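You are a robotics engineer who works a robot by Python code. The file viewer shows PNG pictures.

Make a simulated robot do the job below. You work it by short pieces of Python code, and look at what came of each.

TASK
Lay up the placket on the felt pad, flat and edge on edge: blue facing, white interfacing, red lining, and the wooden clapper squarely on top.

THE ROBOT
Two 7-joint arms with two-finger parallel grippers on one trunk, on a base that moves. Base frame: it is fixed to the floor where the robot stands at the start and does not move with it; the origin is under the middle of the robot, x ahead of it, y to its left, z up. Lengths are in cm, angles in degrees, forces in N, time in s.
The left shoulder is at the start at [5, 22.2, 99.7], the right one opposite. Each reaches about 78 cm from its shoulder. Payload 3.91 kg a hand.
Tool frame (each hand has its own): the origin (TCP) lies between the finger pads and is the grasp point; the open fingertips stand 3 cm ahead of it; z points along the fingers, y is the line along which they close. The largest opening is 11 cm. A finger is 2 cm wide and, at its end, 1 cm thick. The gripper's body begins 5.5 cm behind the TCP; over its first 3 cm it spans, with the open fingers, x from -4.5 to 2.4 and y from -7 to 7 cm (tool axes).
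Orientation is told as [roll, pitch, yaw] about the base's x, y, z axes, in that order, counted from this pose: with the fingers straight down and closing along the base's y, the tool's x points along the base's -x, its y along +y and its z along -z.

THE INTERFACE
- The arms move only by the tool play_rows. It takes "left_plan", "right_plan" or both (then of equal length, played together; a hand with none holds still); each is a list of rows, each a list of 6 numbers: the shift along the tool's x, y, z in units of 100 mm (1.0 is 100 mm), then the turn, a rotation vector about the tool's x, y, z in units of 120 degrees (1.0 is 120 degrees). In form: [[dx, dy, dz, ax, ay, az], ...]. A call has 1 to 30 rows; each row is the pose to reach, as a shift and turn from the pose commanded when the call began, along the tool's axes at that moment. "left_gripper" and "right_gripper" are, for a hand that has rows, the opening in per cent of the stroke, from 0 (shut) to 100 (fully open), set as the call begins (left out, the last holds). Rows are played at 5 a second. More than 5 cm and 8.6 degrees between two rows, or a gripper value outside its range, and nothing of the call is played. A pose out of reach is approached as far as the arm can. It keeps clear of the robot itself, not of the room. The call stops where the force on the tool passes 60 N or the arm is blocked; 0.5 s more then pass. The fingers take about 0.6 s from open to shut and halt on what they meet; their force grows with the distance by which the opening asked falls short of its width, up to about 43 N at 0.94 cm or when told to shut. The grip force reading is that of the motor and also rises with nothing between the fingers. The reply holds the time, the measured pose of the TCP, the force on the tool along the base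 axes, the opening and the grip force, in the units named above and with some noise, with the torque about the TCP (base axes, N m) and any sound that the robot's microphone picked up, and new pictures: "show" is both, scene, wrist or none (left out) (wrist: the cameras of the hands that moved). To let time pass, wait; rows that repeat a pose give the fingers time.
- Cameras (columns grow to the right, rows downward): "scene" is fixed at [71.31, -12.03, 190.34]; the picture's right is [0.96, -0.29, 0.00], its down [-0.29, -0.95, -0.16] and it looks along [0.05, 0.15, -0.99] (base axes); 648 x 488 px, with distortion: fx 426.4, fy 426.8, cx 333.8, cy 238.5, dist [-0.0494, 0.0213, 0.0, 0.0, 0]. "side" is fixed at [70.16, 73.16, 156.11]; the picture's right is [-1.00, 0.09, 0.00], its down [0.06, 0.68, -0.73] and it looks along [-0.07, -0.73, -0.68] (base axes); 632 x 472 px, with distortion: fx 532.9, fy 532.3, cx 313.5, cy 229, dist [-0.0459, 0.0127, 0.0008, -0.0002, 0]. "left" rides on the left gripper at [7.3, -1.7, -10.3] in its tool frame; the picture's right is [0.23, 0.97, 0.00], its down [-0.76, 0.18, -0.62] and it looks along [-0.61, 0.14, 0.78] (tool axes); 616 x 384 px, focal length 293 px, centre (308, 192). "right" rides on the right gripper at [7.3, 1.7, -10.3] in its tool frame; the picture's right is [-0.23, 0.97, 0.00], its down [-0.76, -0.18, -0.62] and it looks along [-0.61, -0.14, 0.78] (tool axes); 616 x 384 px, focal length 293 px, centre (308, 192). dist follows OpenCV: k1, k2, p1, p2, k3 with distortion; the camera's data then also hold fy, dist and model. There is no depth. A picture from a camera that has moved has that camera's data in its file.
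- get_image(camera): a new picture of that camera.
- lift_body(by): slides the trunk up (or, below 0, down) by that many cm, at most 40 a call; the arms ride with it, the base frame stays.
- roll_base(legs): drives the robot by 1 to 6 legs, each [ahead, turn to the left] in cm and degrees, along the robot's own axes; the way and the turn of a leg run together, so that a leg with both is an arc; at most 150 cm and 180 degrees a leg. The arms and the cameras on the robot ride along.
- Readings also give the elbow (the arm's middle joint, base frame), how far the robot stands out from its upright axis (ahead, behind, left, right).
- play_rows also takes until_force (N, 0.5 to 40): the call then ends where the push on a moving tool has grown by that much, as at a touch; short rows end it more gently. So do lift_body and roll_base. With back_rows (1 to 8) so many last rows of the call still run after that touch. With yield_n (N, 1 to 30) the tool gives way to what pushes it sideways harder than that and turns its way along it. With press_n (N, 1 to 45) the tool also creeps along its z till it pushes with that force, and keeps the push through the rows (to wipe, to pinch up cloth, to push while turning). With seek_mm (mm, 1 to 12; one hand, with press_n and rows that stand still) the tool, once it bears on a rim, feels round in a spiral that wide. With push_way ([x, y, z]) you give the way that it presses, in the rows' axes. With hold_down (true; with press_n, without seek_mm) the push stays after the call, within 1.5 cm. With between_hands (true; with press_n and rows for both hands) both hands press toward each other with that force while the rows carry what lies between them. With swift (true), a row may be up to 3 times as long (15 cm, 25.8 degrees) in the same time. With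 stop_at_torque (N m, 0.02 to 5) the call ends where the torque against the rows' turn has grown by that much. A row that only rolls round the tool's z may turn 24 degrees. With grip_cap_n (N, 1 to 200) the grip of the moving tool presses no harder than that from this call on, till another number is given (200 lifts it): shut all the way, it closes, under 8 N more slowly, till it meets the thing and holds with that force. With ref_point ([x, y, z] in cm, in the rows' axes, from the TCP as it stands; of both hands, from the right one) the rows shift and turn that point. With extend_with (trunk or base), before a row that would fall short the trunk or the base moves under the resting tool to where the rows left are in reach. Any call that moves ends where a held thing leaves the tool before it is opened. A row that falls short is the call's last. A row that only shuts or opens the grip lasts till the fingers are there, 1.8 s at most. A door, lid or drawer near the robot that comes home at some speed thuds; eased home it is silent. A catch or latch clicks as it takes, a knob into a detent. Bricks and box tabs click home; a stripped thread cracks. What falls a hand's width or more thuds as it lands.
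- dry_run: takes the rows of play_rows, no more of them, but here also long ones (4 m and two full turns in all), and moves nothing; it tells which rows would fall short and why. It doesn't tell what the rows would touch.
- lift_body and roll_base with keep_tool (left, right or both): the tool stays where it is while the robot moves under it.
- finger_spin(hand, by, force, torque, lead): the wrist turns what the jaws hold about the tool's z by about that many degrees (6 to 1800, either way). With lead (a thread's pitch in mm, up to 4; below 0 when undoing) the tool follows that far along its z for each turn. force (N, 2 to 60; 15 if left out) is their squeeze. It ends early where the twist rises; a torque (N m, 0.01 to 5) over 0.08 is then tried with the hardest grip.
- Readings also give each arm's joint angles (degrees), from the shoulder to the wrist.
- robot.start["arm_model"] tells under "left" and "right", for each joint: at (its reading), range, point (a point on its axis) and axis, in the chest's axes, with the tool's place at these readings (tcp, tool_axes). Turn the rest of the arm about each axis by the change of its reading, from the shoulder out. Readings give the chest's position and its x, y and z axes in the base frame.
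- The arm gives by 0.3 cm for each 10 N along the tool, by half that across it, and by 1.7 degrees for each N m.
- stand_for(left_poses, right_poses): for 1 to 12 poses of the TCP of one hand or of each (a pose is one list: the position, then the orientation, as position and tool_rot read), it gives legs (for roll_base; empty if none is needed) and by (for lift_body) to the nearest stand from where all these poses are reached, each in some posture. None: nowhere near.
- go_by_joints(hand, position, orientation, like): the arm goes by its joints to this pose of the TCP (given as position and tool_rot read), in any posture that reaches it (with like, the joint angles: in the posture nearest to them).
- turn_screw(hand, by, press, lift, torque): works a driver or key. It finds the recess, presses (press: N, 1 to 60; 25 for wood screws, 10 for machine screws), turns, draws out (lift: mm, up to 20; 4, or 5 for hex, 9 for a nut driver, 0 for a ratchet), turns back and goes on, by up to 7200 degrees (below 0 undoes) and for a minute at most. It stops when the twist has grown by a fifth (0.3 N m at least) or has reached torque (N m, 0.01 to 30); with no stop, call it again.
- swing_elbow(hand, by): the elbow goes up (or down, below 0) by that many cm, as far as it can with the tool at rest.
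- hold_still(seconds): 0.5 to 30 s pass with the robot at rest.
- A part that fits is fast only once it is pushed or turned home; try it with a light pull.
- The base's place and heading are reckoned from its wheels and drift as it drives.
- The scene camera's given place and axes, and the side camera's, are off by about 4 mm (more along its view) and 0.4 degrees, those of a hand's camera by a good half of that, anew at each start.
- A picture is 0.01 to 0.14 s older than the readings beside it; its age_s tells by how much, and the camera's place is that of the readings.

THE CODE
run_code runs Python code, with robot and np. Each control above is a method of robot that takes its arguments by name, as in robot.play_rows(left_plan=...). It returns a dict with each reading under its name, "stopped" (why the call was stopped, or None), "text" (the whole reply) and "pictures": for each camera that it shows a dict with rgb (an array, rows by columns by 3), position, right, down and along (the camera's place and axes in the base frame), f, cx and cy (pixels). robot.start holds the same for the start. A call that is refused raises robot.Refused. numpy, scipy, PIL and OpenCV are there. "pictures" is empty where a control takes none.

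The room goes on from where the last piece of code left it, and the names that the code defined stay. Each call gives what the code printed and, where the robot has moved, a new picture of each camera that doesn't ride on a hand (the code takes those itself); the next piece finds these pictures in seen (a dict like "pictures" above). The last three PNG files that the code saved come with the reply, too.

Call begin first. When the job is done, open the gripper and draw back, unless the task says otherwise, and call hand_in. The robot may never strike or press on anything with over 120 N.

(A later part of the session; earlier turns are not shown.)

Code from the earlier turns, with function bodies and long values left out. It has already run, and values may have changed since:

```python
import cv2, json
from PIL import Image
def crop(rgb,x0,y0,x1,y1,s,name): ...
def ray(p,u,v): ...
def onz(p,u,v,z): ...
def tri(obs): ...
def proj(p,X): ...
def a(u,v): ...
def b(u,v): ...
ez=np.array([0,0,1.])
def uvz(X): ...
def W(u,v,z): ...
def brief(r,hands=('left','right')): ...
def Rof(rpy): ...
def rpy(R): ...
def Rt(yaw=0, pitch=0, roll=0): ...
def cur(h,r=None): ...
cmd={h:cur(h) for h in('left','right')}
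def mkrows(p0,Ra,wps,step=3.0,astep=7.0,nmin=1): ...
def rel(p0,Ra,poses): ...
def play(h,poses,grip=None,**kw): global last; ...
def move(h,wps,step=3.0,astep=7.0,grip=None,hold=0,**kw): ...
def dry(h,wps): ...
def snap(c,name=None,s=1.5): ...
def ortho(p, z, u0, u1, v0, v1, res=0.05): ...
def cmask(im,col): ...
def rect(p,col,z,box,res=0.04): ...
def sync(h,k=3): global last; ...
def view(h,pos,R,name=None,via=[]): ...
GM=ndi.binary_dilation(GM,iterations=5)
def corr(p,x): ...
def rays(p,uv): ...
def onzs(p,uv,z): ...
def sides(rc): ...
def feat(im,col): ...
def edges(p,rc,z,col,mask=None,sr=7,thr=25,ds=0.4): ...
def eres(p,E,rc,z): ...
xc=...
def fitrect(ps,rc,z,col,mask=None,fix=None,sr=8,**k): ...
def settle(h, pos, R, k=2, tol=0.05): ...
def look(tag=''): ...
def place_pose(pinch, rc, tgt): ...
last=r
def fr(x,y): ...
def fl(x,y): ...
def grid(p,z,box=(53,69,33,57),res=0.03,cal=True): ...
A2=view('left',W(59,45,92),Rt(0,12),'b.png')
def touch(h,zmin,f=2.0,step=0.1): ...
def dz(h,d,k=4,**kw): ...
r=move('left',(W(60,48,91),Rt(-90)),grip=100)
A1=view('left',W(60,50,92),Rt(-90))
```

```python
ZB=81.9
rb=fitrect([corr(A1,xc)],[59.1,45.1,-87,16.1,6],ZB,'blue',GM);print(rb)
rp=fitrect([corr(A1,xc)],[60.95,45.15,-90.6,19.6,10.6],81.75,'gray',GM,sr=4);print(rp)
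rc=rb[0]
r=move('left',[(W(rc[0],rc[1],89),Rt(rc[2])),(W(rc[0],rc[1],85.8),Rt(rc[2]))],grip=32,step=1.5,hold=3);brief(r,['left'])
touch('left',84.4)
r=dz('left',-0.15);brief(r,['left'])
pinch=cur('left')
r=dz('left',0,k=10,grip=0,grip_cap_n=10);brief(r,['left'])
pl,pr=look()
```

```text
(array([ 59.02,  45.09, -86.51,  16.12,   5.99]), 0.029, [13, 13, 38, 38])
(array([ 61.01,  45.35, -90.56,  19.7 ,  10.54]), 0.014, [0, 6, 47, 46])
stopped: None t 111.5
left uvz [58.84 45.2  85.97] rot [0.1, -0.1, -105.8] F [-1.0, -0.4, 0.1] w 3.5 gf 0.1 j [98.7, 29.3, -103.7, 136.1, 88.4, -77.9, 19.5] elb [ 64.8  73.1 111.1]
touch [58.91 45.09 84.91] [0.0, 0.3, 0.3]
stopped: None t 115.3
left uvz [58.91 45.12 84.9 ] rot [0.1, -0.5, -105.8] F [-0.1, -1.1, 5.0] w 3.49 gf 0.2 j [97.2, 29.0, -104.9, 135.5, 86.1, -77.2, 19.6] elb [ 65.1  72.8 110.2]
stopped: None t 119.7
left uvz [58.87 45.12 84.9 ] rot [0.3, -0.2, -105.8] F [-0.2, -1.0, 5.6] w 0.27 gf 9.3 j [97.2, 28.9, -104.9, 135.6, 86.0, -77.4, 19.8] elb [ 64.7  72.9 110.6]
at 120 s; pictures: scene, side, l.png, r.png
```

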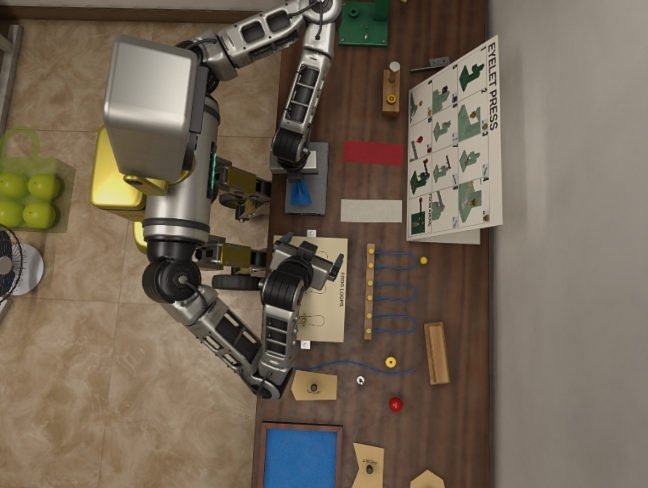

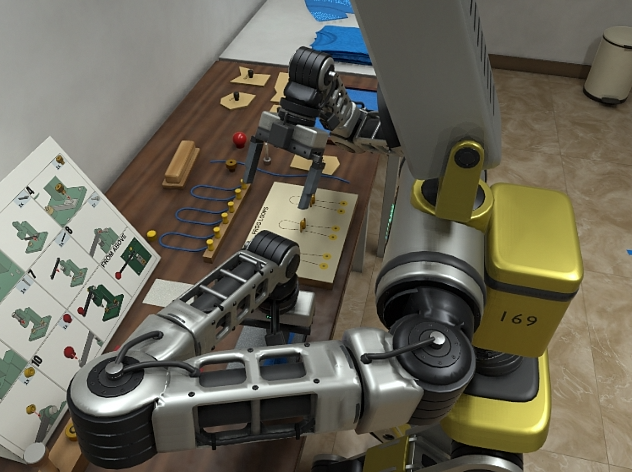

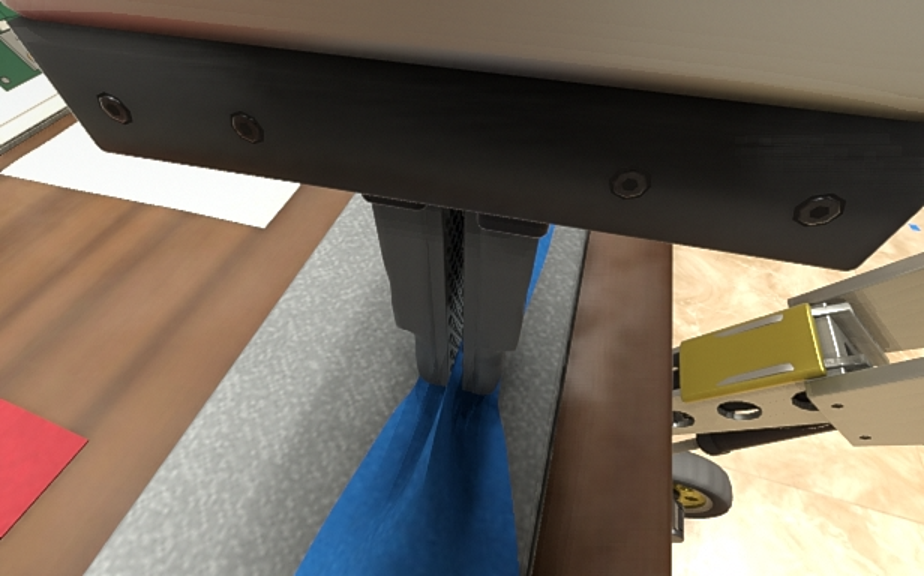

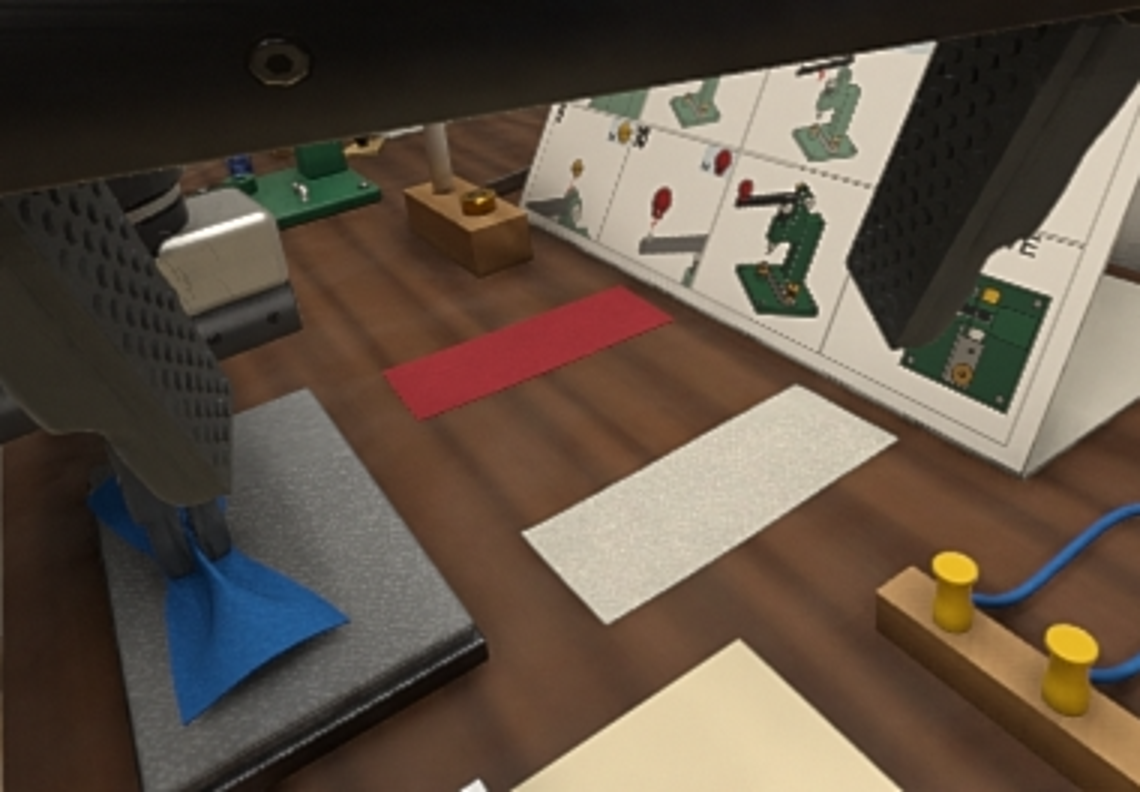

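```python
pinch=cur('left')
p,R=cmd['left']
r=move('left',(p+3.2*ez,R),step=0.4,hold=3);brief(r,['left'])
pl0,pr0=look('0')
r=robot.hold_still(seconds=8);brief(r,['left'])
pl,pr=look()
Image.fromarray(np.hstack([pl0['rgb'][::-1,::-1][150:,180:420],pl['rgb'][::-1,::-1][150:,180:420]])).resize((1440,702),Image.BICUBIC).save('l.png')
```

```text
stopped: None t 122.0
left uvz [59.01 45.07 88.13] rot [0.2, -0.1, -105.8] F [0.6, -1.7, 0.4] w 0.27 gf 9.4 j [100.6, 29.6, -100.4, 135.8, 92.7, -79.8, 18.5] elb [ 64.4  73.2 111.8]
stopped: None t 130.0
left uvz [59.   45.07 88.12] rot [0.2, -0.1, -105.8] F [-0.2, 0.0, 0.2] w 0.27 gf 10.0 j [100.6, 29.6, -100.4, 135.8, 92.7, -79.8, 18.5] elb [ 64.4  73.2 111.8]
at 130 s; pictures: scene, side, r0.png, r.png, l.png
```

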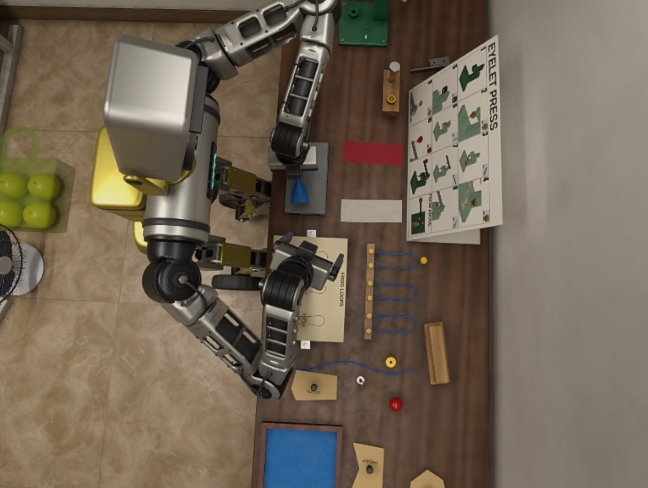

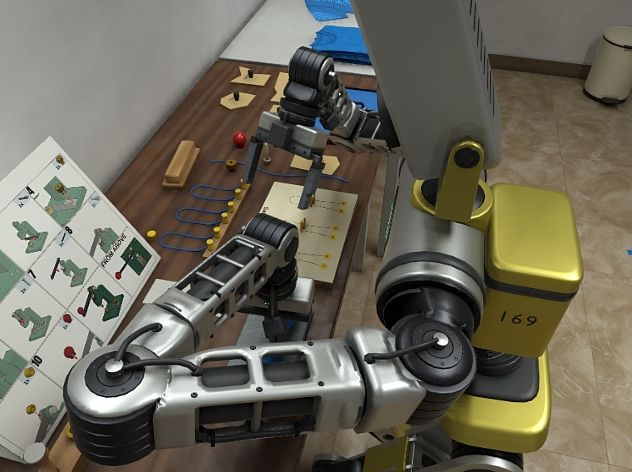

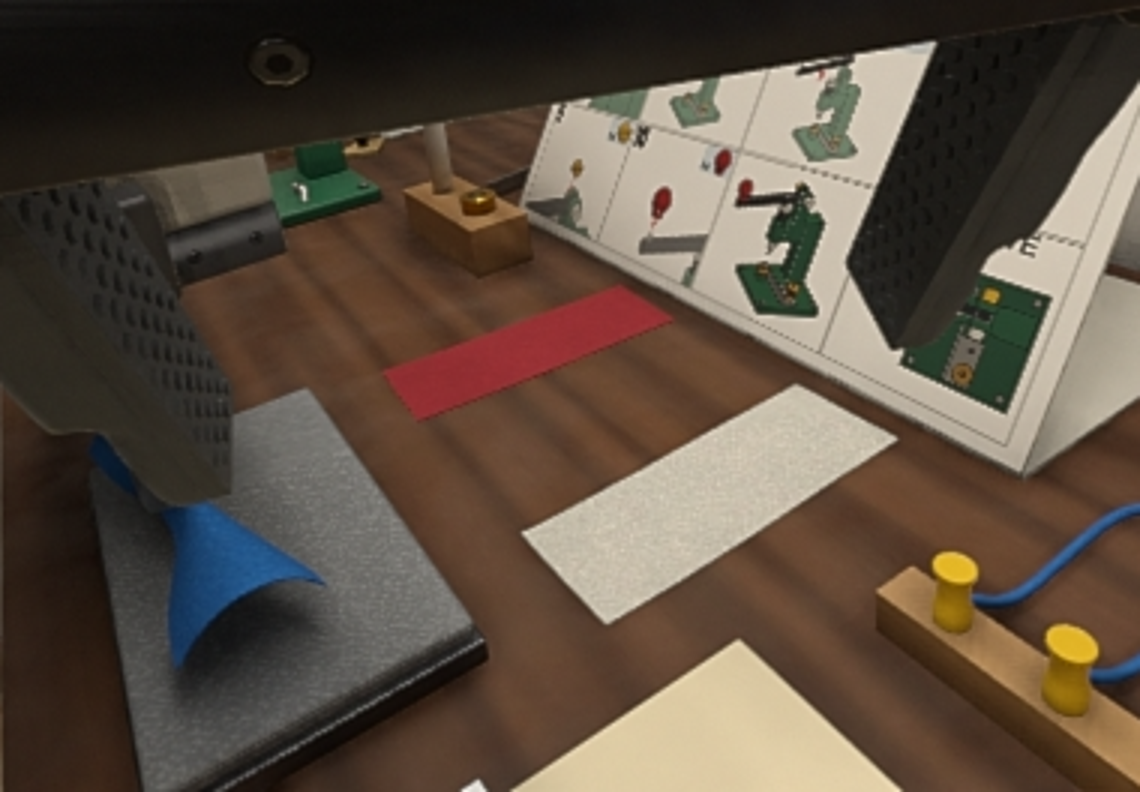

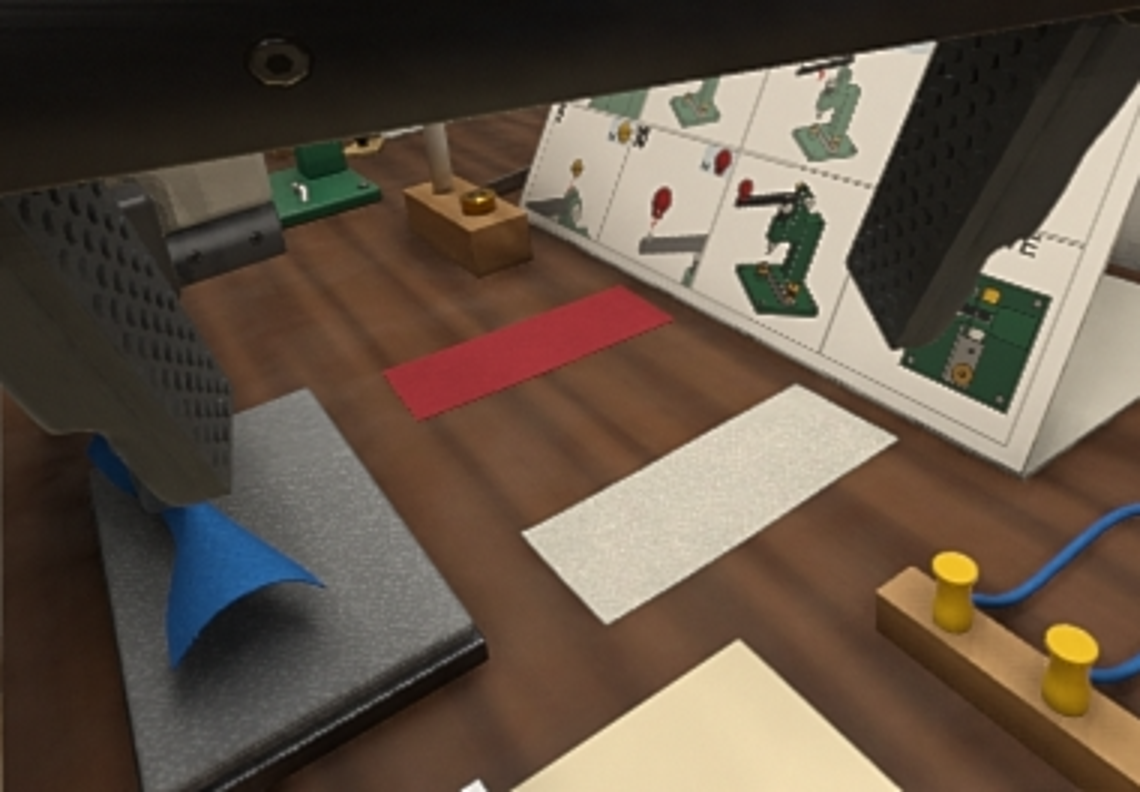

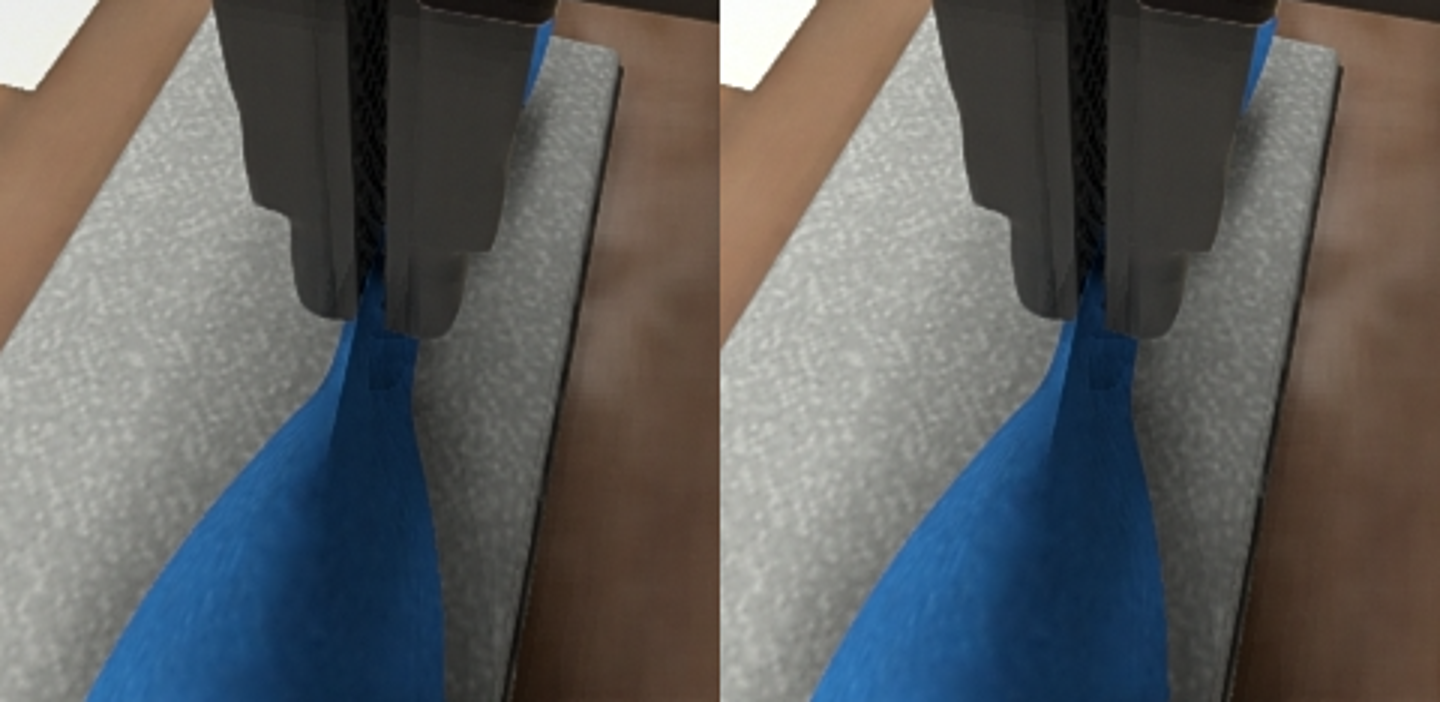

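```python
PAD=[60.95,45.2,-90.5]
q,yw=place_pose(pinch,rc,PAD);print(q,yw)
r=move('left',[(W(*q,88.0),Rt(yw))],step=0.5,astep=2,hold=3);brief(r,['left'])
def lz():
    return robot.get_image(camera='left')['pictures']['left']['rgb'][::-1,::-1][170:,200:410]
ims=[]
for z in (86.6,86.1,85.7):
    r=move('left',[(W(*q,z),Rt(yw))],step=0.15,hold=2);brief(r,['left']);ims.append(lz())
Image.fromarray(np.hstack(ims)).resize((1575,535),Image.BICUBIC).save('a.png')
pl,pr=look()
```

```text
[60.79865677 45.23945499] -90.58999999999997
stopped: None t 131.5
left uvz [60.76 45.13 88.  ] rot [0.0, -0.2, -109.9] F [0.8, -0.5, 0.0] w 0.27 gf 9.6 j [100.2, 30.6, -100.4, 132.6, 93.0, -80.2, 10.3] elb [ 64.1  73.3 112. ]
stopped: None t 134.0
left uvz [60.89 45.16 86.67] rot [0.0, -0.2, -109.9] F [0.0, 0.3, -0.2] w 0.27 gf 9.7 j [98.5, 30.5, -102.0, 132.4, 90.2, -79.3, 10.5] elb [ 64.2  73.4 110.9]
stopped: None t 135.5
left uvz [60.62 45.16 86.01] rot [0.0, -0.2, -109.9] F [-0.6, 0.1, -0.2] w 0.27 gf 9.9 j [97.9, 30.3, -102.6, 132.5, 89.2, -79.0, 10.9] elb [ 64.5  73.3 110.4]
stopped: None t 136.6
left uvz [60.75 45.09 85.76] rot [0.0, -0.2, -109.9] F [-0.2, 0.6, 0.4] w 0.27 gf 10.5 j [97.4, 30.2, -103.1, 132.4, 88.4, -78.7, 11.0] elb [ 64.5  72.9 110.5]
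at 137 s; pictures: scene, side, a.png, l.png, r.png
```

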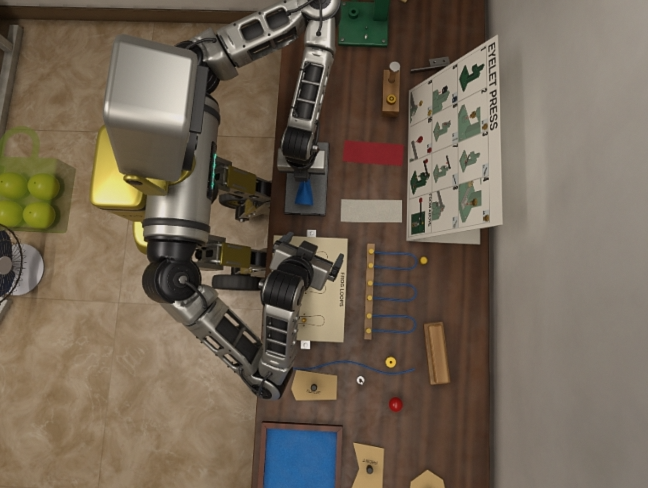

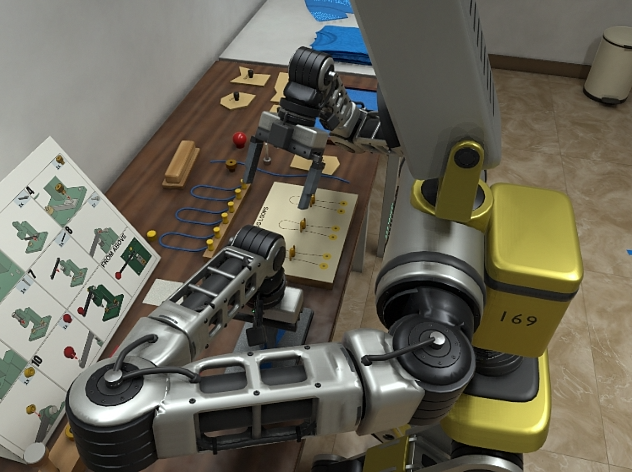

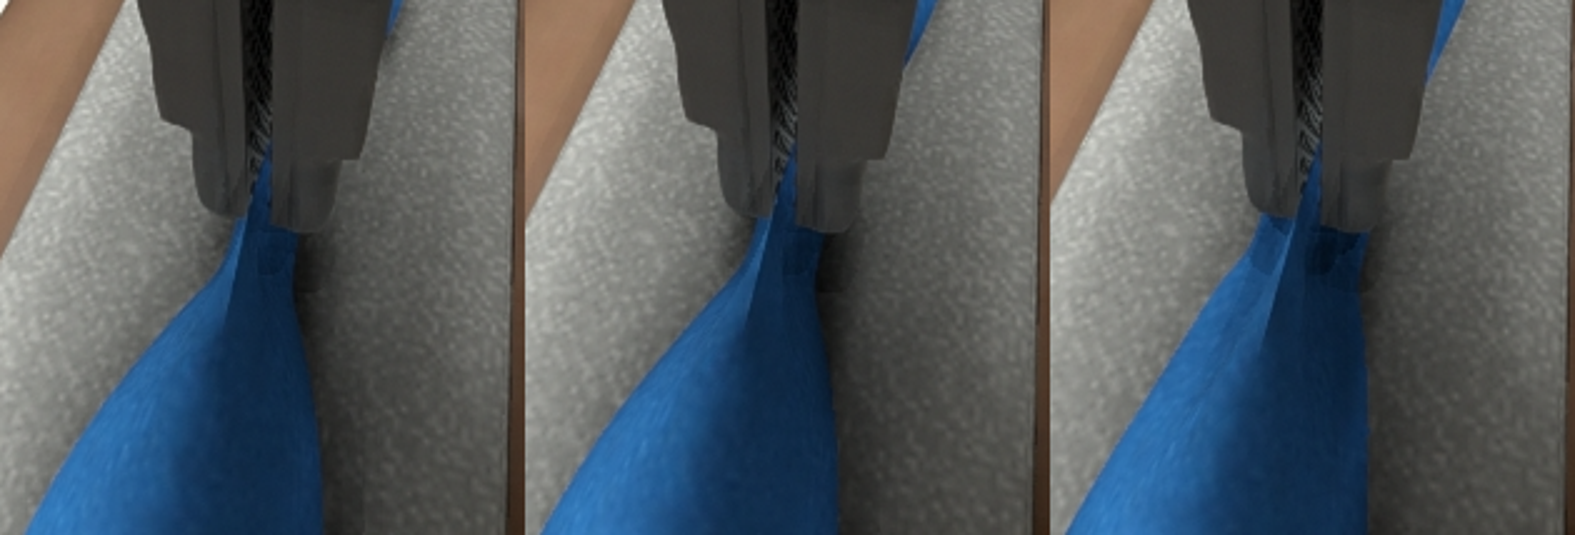

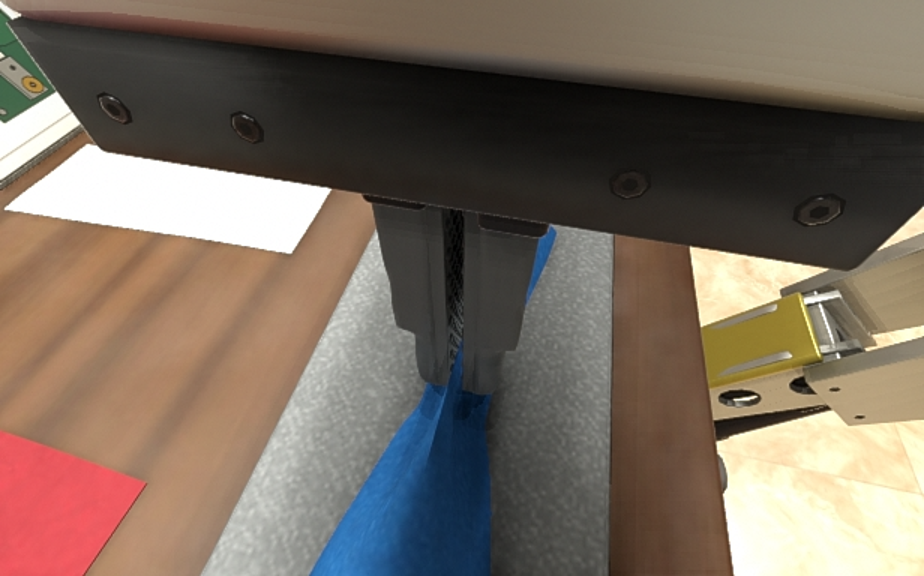

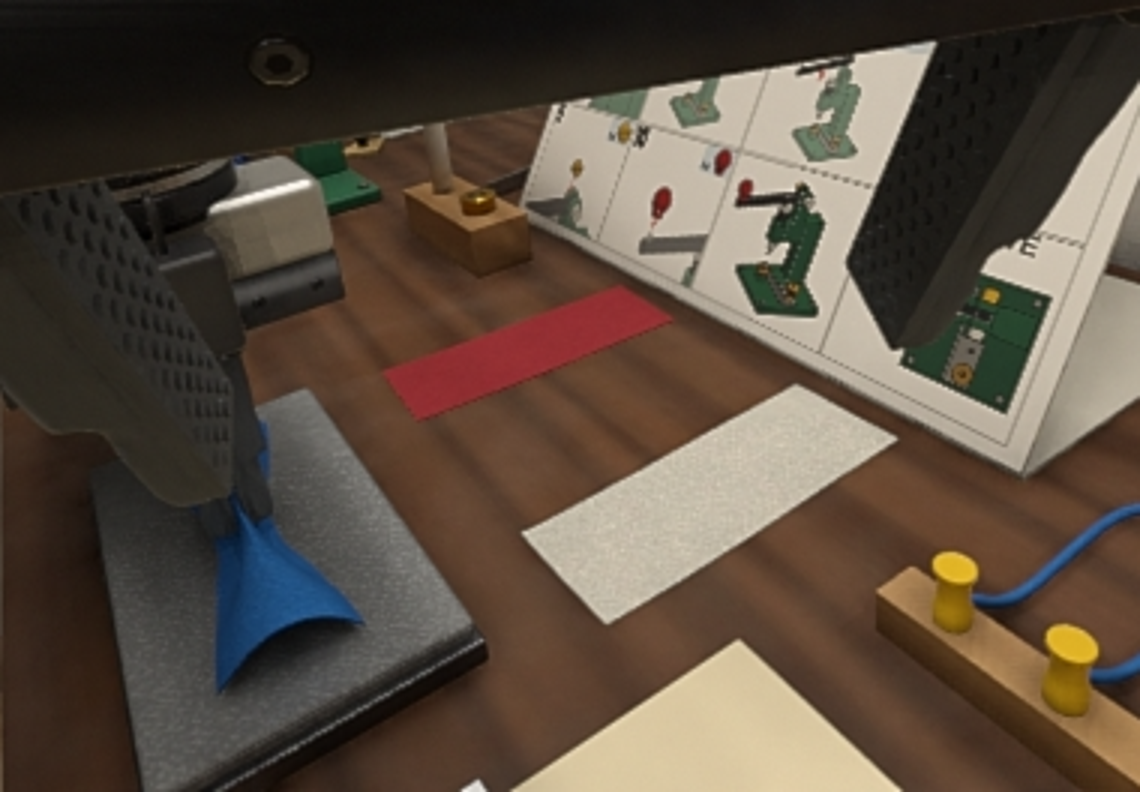

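```python
touch('left',84.5)
r=dz('left',-0.08);brief(r,['left']);ims=[lz()]
for g in (10,18,26,33):
    r=dz('left',0,k=3,grip=g);brief(r,['left']);
    if g in(18,33): ims.append(lz())
Image.fromarray(np.hstack(ims)).resize((1575,535),Image.BICUBIC).save('a.png')
r=move('left',(cmd['left'][0]+2*ez,cmd['left'][1]),step=0.4)
r=move('left',(W(61,48,91),Rt(-90)),grip=100)
A1=view('left',W(61,50,92),Rt(-90))
Image.fromarray(grid(A1,81.85)).save('c.png')
rb=fitrect([corr(A1,xc)],[61,45.1,-90,16.1,6],ZB,'blue',GM);print(rb)
```

```text
touch [60.64 45.22 84.94] [0.2, 0.2, 0.7]
stopped: None t 140.1
left uvz [60.69 45.21 84.92] rot [-0.1, -0.2, -109.9] F [-2.1, 1.6, 3.1] w 0.27 gf 10.0 j [96.3, 30.1, -104.0, 132.3, 86.9, -78.2, 11.1] elb [ 64.8  73.5 109.9]
stopped: None t 141.5
left uvz [60.73 45.17 84.78] rot [0.1, 0.0, -109.8] F [-0.9, 0.4, 3.9] w 1.07 gf 0.3 j [96.3, 30.2, -104.0, 132.3, 86.8, -78.2, 11.1] elb [ 64.8  73.5 109.9]
stopped: None t 142.5
left uvz [60.75 45.16 84.78] rot [0.1, 0.0, -109.8] F [0.2, -0.1, 3.5] w 1.94 gf 0.1 j [96.3, 30.2, -104.0, 132.3, 86.8, -78.2, 11.2] elb [ 64.8  73.5 109.9]
stopped: None t 143.5
left uvz [60.76 45.16 84.78] rot [0.1, 0.0, -109.8] F [0.2, 0.4, 2.6] w 2.85 gf 0.0 j [96.3, 30.2, -104.0, 132.3, 86.8, -78.2, 11.2] elb [ 64.8  73.5 109.9]
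stopped: None t 144.5
left uvz [60.77 45.16 84.78] rot [0.1, -0.1, -109.8] F [0.1, 0.4, 2.8] w 3.66 gf 0.0 j [96.3, 30.2, -104.0, 132.2, 86.7, -78.2, 11.2] elb [ 64.8  73.5 109.9]
(array([ 60.82,  45.1 , -91.28,  16.1 ,   5.91]), 0.021, [13, 13, 38, 38])
at 148 s; pictures: scene, side, a.png, c.png
```

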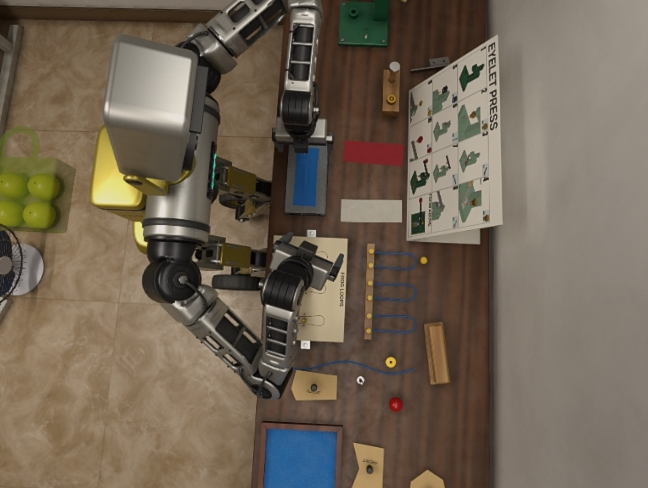

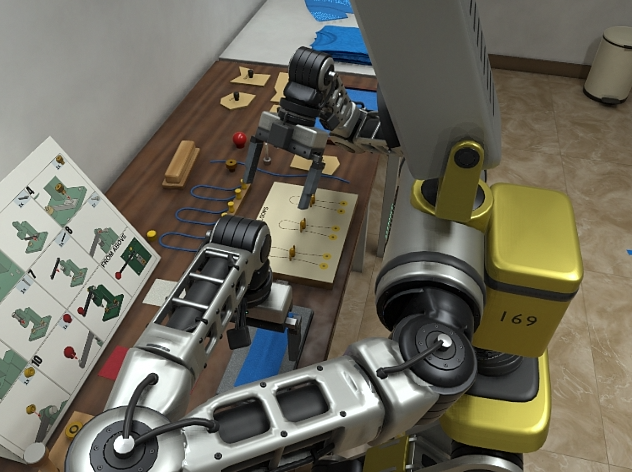

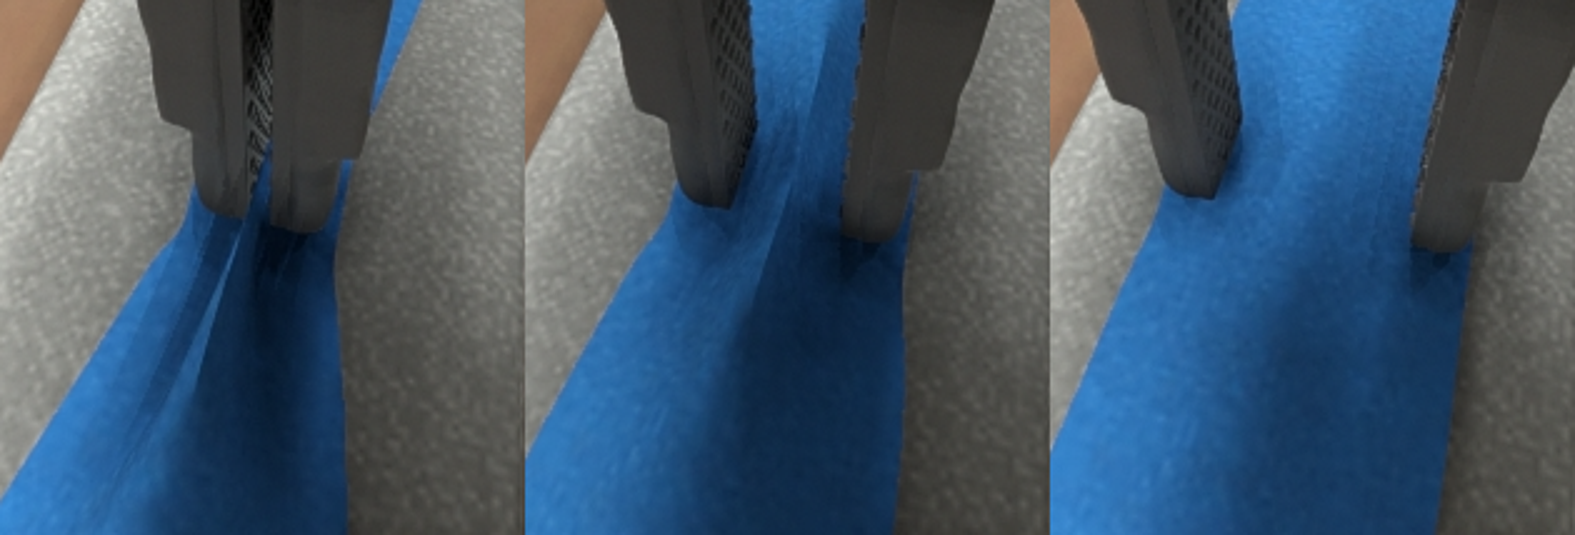

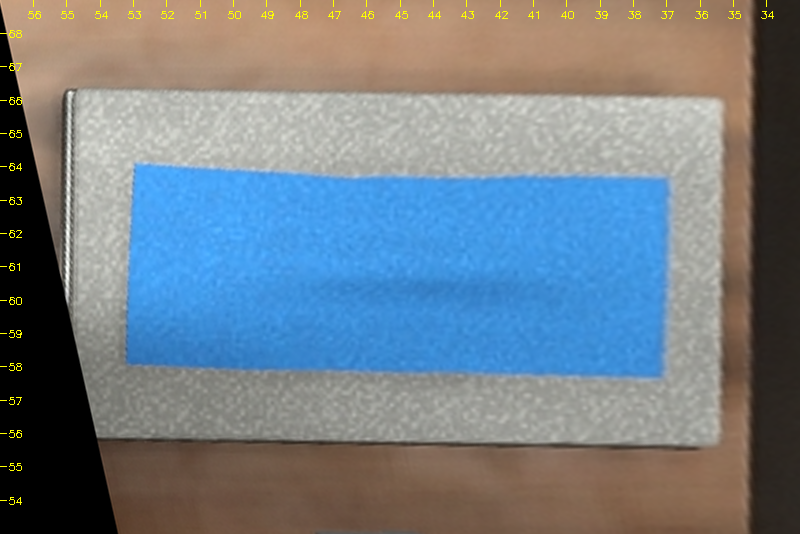

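```python
def widths(p,rc,z,col):
    q=corr(p,xc);E=edges(q,rc,z,col,GM,sr=6);X=onzs(q,E[:,1:],z)[:,:2]
    sd=sides(rc);a_=sd[0][1];b_=sd[2][1];c=np.array(rc[:2]);s=(X-c)@a_;w=(X-c)@b_
    ss=np.arange(-7,7.1,1.75);o=[]
    for k in(2,3):
        m=E[:,0]==k
        if m.sum()>3: o.append(np.interp(ss,s[m],w[m]));print('side',k,o[-1].round(2))
    if len(o)==2: print('width ',(o[0]-o[1]).round(2))
widths(A1,rb[0],ZB,'blue')
def smooth(u,v,yaw,g0,gs,ztop,f=0.1):
    r=move('left',[(W(u,v,ztop+3+4),Rt(yaw)),(W(u,v,ztop+3+0.7),Rt(yaw))],grip=g0,step=1.5,hold=2)
    touch('left',ztop+3-0.5)
    r=dz('left',-f);brief(r,['left'])
    for g in gs: r=dz('left',0,k=3,grip=g)
    brief(r,['left'])
    r=move('left',(cmd['left'][0]+2*ez,cmd['left'][1]),step=0.4)
def survey(z=81.9):
    r=move('left',(W(61,48,91),Rt(-90)),grip=100)
    A=view('left',W(61,50,92),Rt(-90))
    Image.fromarray(grid(A,z)).save('c.png');return A
smooth(60.85,45.0,-91.2,24,(28,32,36),81.95,0.12)
A1=survey()
rb=fitrect([corr(A1,xc)],[61,45.1,-90,16.1,6],ZB,'blue',GM);print(rb);widths(A1,rb[0],ZB,'blue')
```

```text
side 2 [3.06 2.98 2.92 2.82 2.89 2.89 2.97 3.02 3.02]
side 3 [-2.94 -2.97 -2.98 -2.95 -2.97 -2.93 -2.95 -2.96 -2.96]
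width  [5.99 5.95 5.9  5.78 5.86 5.82 5.93 5.98 5.98]
touch [60.84 45.01 85.04] [-0.3, -0.5, 0.3]
stopped: None t 153.8
left uvz [60.77 45.   84.96] rot [0.2, -0.2, -110.7] F [-0.9, -0.5, 3.0] w 2.51 gf 0.3 j [95.6, 30.0, -103.4, 132.1, 86.4, -78.7, 10.5] elb [ 64.7  73.1 109.7]
stopped: None t 156.8
left uvz [60.77 45.   84.97] rot [0.2, -0.2, -110.7] F [0.7, 0.0, 3.2] w 3.97 gf 0.0 j [95.6, 30.0, -103.4, 132.1, 86.4, -78.7, 10.5] elb [ 64.7  73.1 109.7]
(array([ 60.99,  45.08, -90.13,  16.34,   5.72]), 0.065, [12, 12, 38, 38])
side 2 [3.04 2.93 2.81 2.65 2.69 2.66 2.87 2.94 2.99]
side 3 [-2.93 -2.92 -2.87 -2.74 -2.73 -2.77 -2.84 -2.92 -2.98]
width  [5.97 5.85 5.69 5.39 5.42 5.44 5.71 5.85 5.98]
at 160 s; pictures: scene, side, c.png
```

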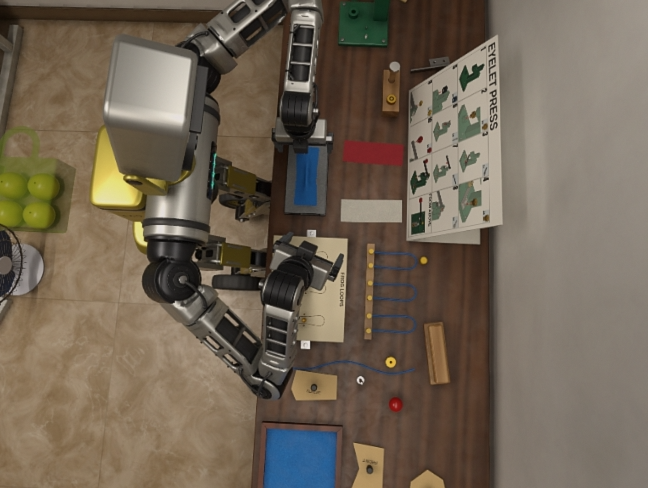

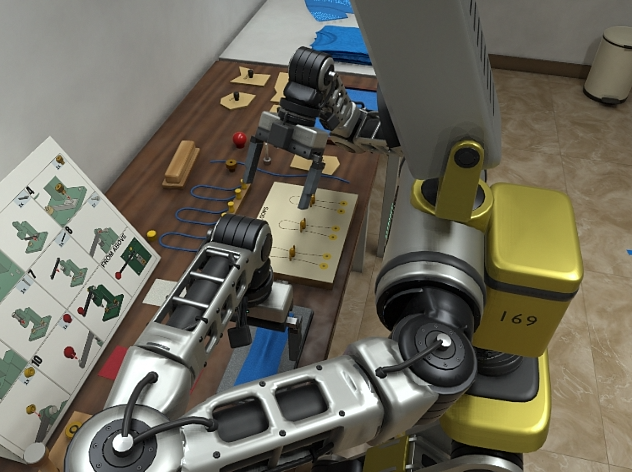

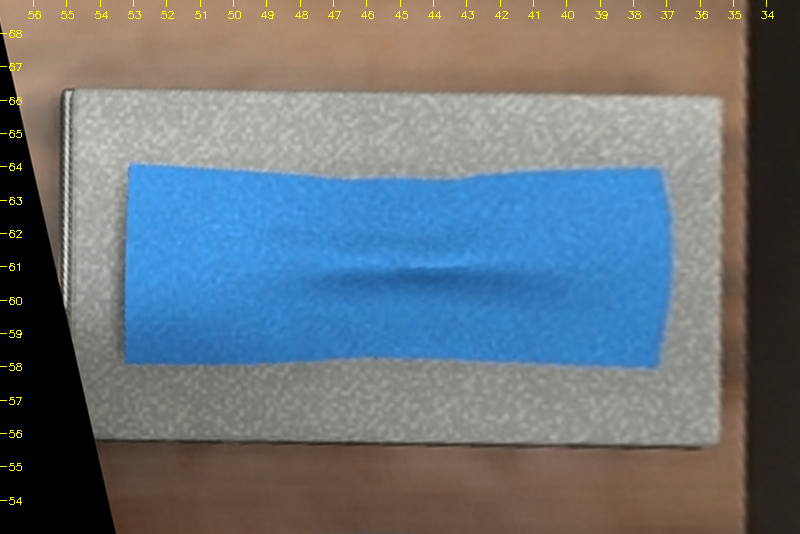

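```python
def midw(z=ZB,col='blue',vs=(46.6,47.5,49)):
    p=corr(robot.get_image(camera='left')['pictures']['left'],xc)
    im,us,vv=ortho(p,z,56,66,44,52,0.02);m=cmask(im,col) if col!='blue' else (im[...,2].astype(int)-im[...,0]>25)
    o=[]
    for v in vs:
        j=np.argmin(abs(vv-v));k=np.nonzero(m[:,j])[0]
        o.append((round(us[k[-1]],2),round(us[k[0]],2),round(us[k[0]]-us[k[-1]],2)) if len(k) else None)
    return [tuple(map(float,x)) if x else None for x in o]
r=move('left',[(W(60.95,45,89),Rt(-90.3)),(W(60.95,45,85.7),Rt(-90.3))],grip=27,step=1.5,hold=2);print(midw())
touch('left',84.5);r=dz('left',-0.08);brief(r,['left']);print(midw());ims=[lz()]
r=dz('left',0,k=4,grip=32.5);brief(r,['left']);print(midw());ims.append(lz())
for i in range(5):
    r=dz('left',0.06,k=3);print(r['left_ft_force'],midw())
r=move('left',(cmd['left'][0]+0.5*ez,cmd['left'][1]),step=0.1);print(midw())
robot.hold_still(seconds=4);print(midw());ims.append(lz())
Image.fromarray(np.hstack(ims)).resize((1575,535),Image.BICUBIC).save('a.png')
```

```text
[(58.38, 63.8, 5.42), (58.3, 63.86, 5.56), (58.24, 63.98, 5.74)]
touch [60.81 44.91 84.89] [0.1, 0.6, 0.9]
stopped: None t 166.1
left uvz [60.81 44.95 84.88] rot [0.1, -0.2, -109.5] F [0.2, 0.2, 3.6] w 2.94 gf 0.7 j [95.5, 29.9, -103.0, 131.9, 86.5, -79.0, 11.5] elb [ 64.8  73.  109.6]
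[(59.04, 63.06, 4.02), (58.82, 63.26, 4.44), (58.58, 63.54, 4.96)]
stopped: None t 167.7
left uvz [60.81 44.95 84.88] rot [0.1, -0.2, -109.5] F [0.0, 0.5, 2.4] w 3.61 gf 0.0 j [95.5, 29.9, -103.0, 131.9, 86.5, -79.0, 11.6] elb [ 64.9  73.  109.5]
[(58.74, 63.36, 4.62), (58.56, 63.52, 4.96), (58.38, 63.72, 5.34)]
[-0.3, 0.0, 3.2] [(58.72, 63.36, 4.64), (58.54, 63.52, 4.98), (58.36, 63.74, 5.38)]
[0.5, 0.0, 0.6] [(58.74, 63.36, 4.62), (58.56, 63.52, 4.96), (58.38, 63.72, 5.34)]
[-0.2, 0.1, -0.7] [(58.32, 63.72, 5.4), (58.26, 63.8, 5.54), (58.2, 63.92, 5.72)]
[0.1, 0.6, -0.1] [(58.32, 63.72, 5.4), (58.26, 63.8, 5.54), (58.18, 63.92, 5.74)]
[0.6, 0.1, 0.0] [(58.38, 63.8, 5.42), (58.3, 63.86, 5.56), (58.22, 64.0, 5.78)]
[(58.36, 63.72, 5.36), (58.28, 63.8, 5.52), (58.2, 63.92, 5.72)]
[(58.34, 63.72, 5.38), (58.28, 63.78, 5.5), (58.22, 63.92, 5.7)]
at 177 s; pictures: scene, side, a.png
```

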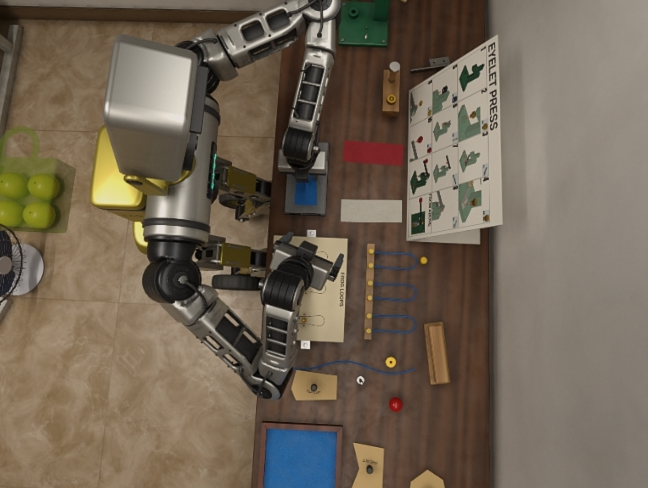

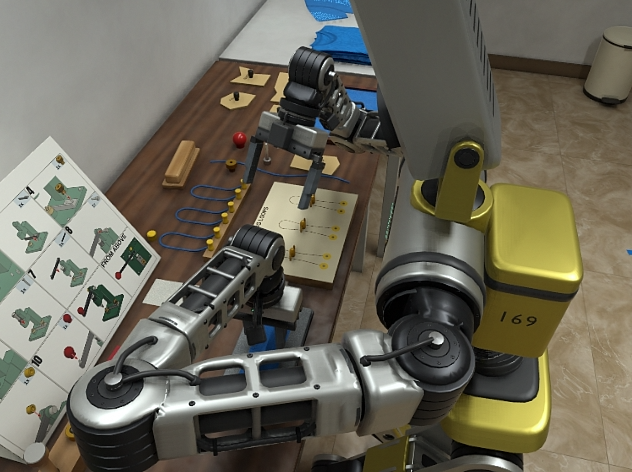

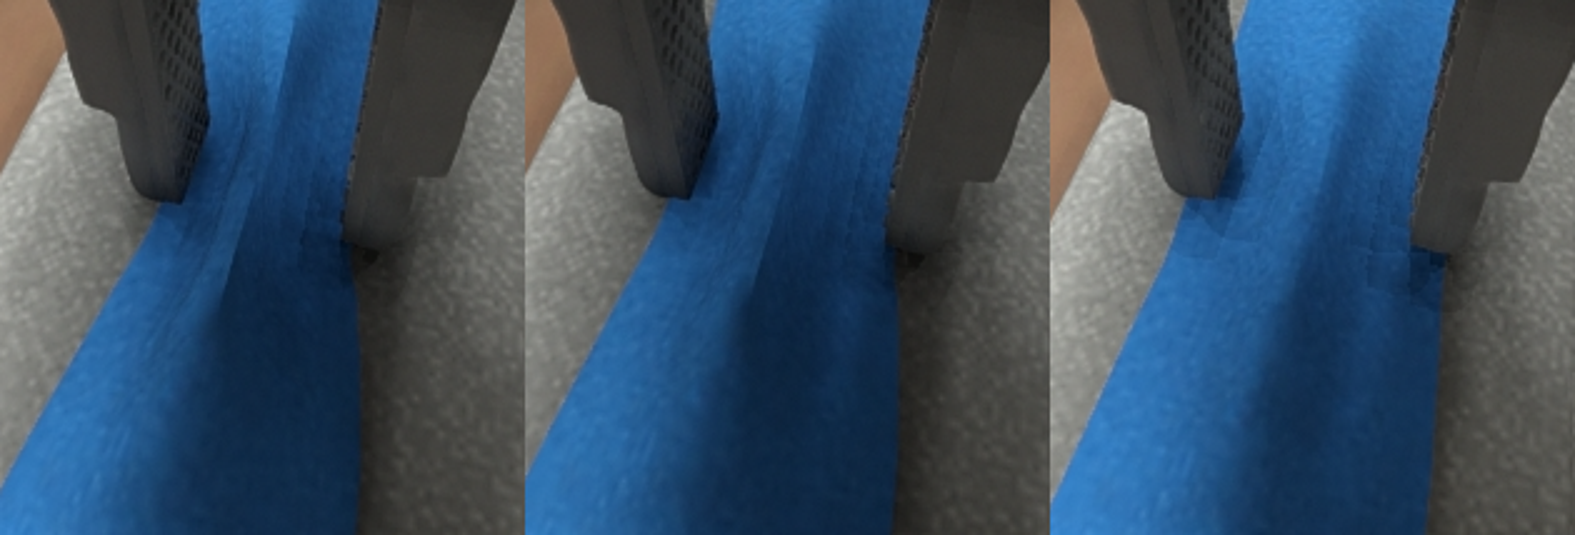

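```python
r=move('left',[(W(61.05,44.8,88),Rt(-90.3))],step=1.0)
r=dz('left',0,k=6,grip=2)
r=move('left',[(W(61.05,44.8,86),Rt(-90.3))],step=0.5,hold=2);print(midw())
touch('left',84.5);r=dz('left',-0.08);brief(r,['left']);print(midw());ims=[lz()]
r=move('left',(cmd['left'][0]+1.5*ez,cmd['left'][1]),step=0.15,hold=5);print(midw());ims.append(lz())
Image.fromarray(np.hstack(ims)).resize((1050,535),Image.BICUBIC).save('a.png')
A1=survey()
rb=fitrect([corr(A1,xc)],[61,45.1,-90,16.1,6],ZB,'blue',GM);print(rb);widths(A1,rb[0],ZB,'blue')
```

```text
[(58.36, 63.82, 5.46), (58.3, 63.88, 5.58), (58.24, 64.0, 5.76)]
touch [61.07 44.9  85.06] [0.4, 0.7, 0.1]
stopped: None t 186.2
left uvz [61.07 44.9  85.06] rot [0.1, -0.2, -109.5] F [0.1, 0.2, -0.1] w 0.25 gf 0.0 j [94.9, 29.6, -102.4, 131.4, 86.5, -79.6, 11.3] elb [ 65.   73.3 109.2]
[(58.06, 64.14, 6.08), (58.08, 64.14, 6.06), (58.06, 64.2, 6.14)]
[(57.96, 63.88, 5.92), (57.96, 63.88, 5.92), (57.96, 63.94, 5.98)]
(array([ 60.92,  45.37, -90.21,  16.13,   5.94]), 0.018, [13, 13, 39, 39])
side 2 [3.07 3.   2.96 2.86 2.91 2.89 3.   3.02 3.04]
side 3 [-2.94 -2.98 -2.99 -2.98 -2.97 -2.95 -2.97 -2.95 -2.98]
width  [6.01 5.98 5.95 5.84 5.88 5.84 5.97 5.97 6.01]
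at 191 s; pictures: scene, side, a.png, c.png
```

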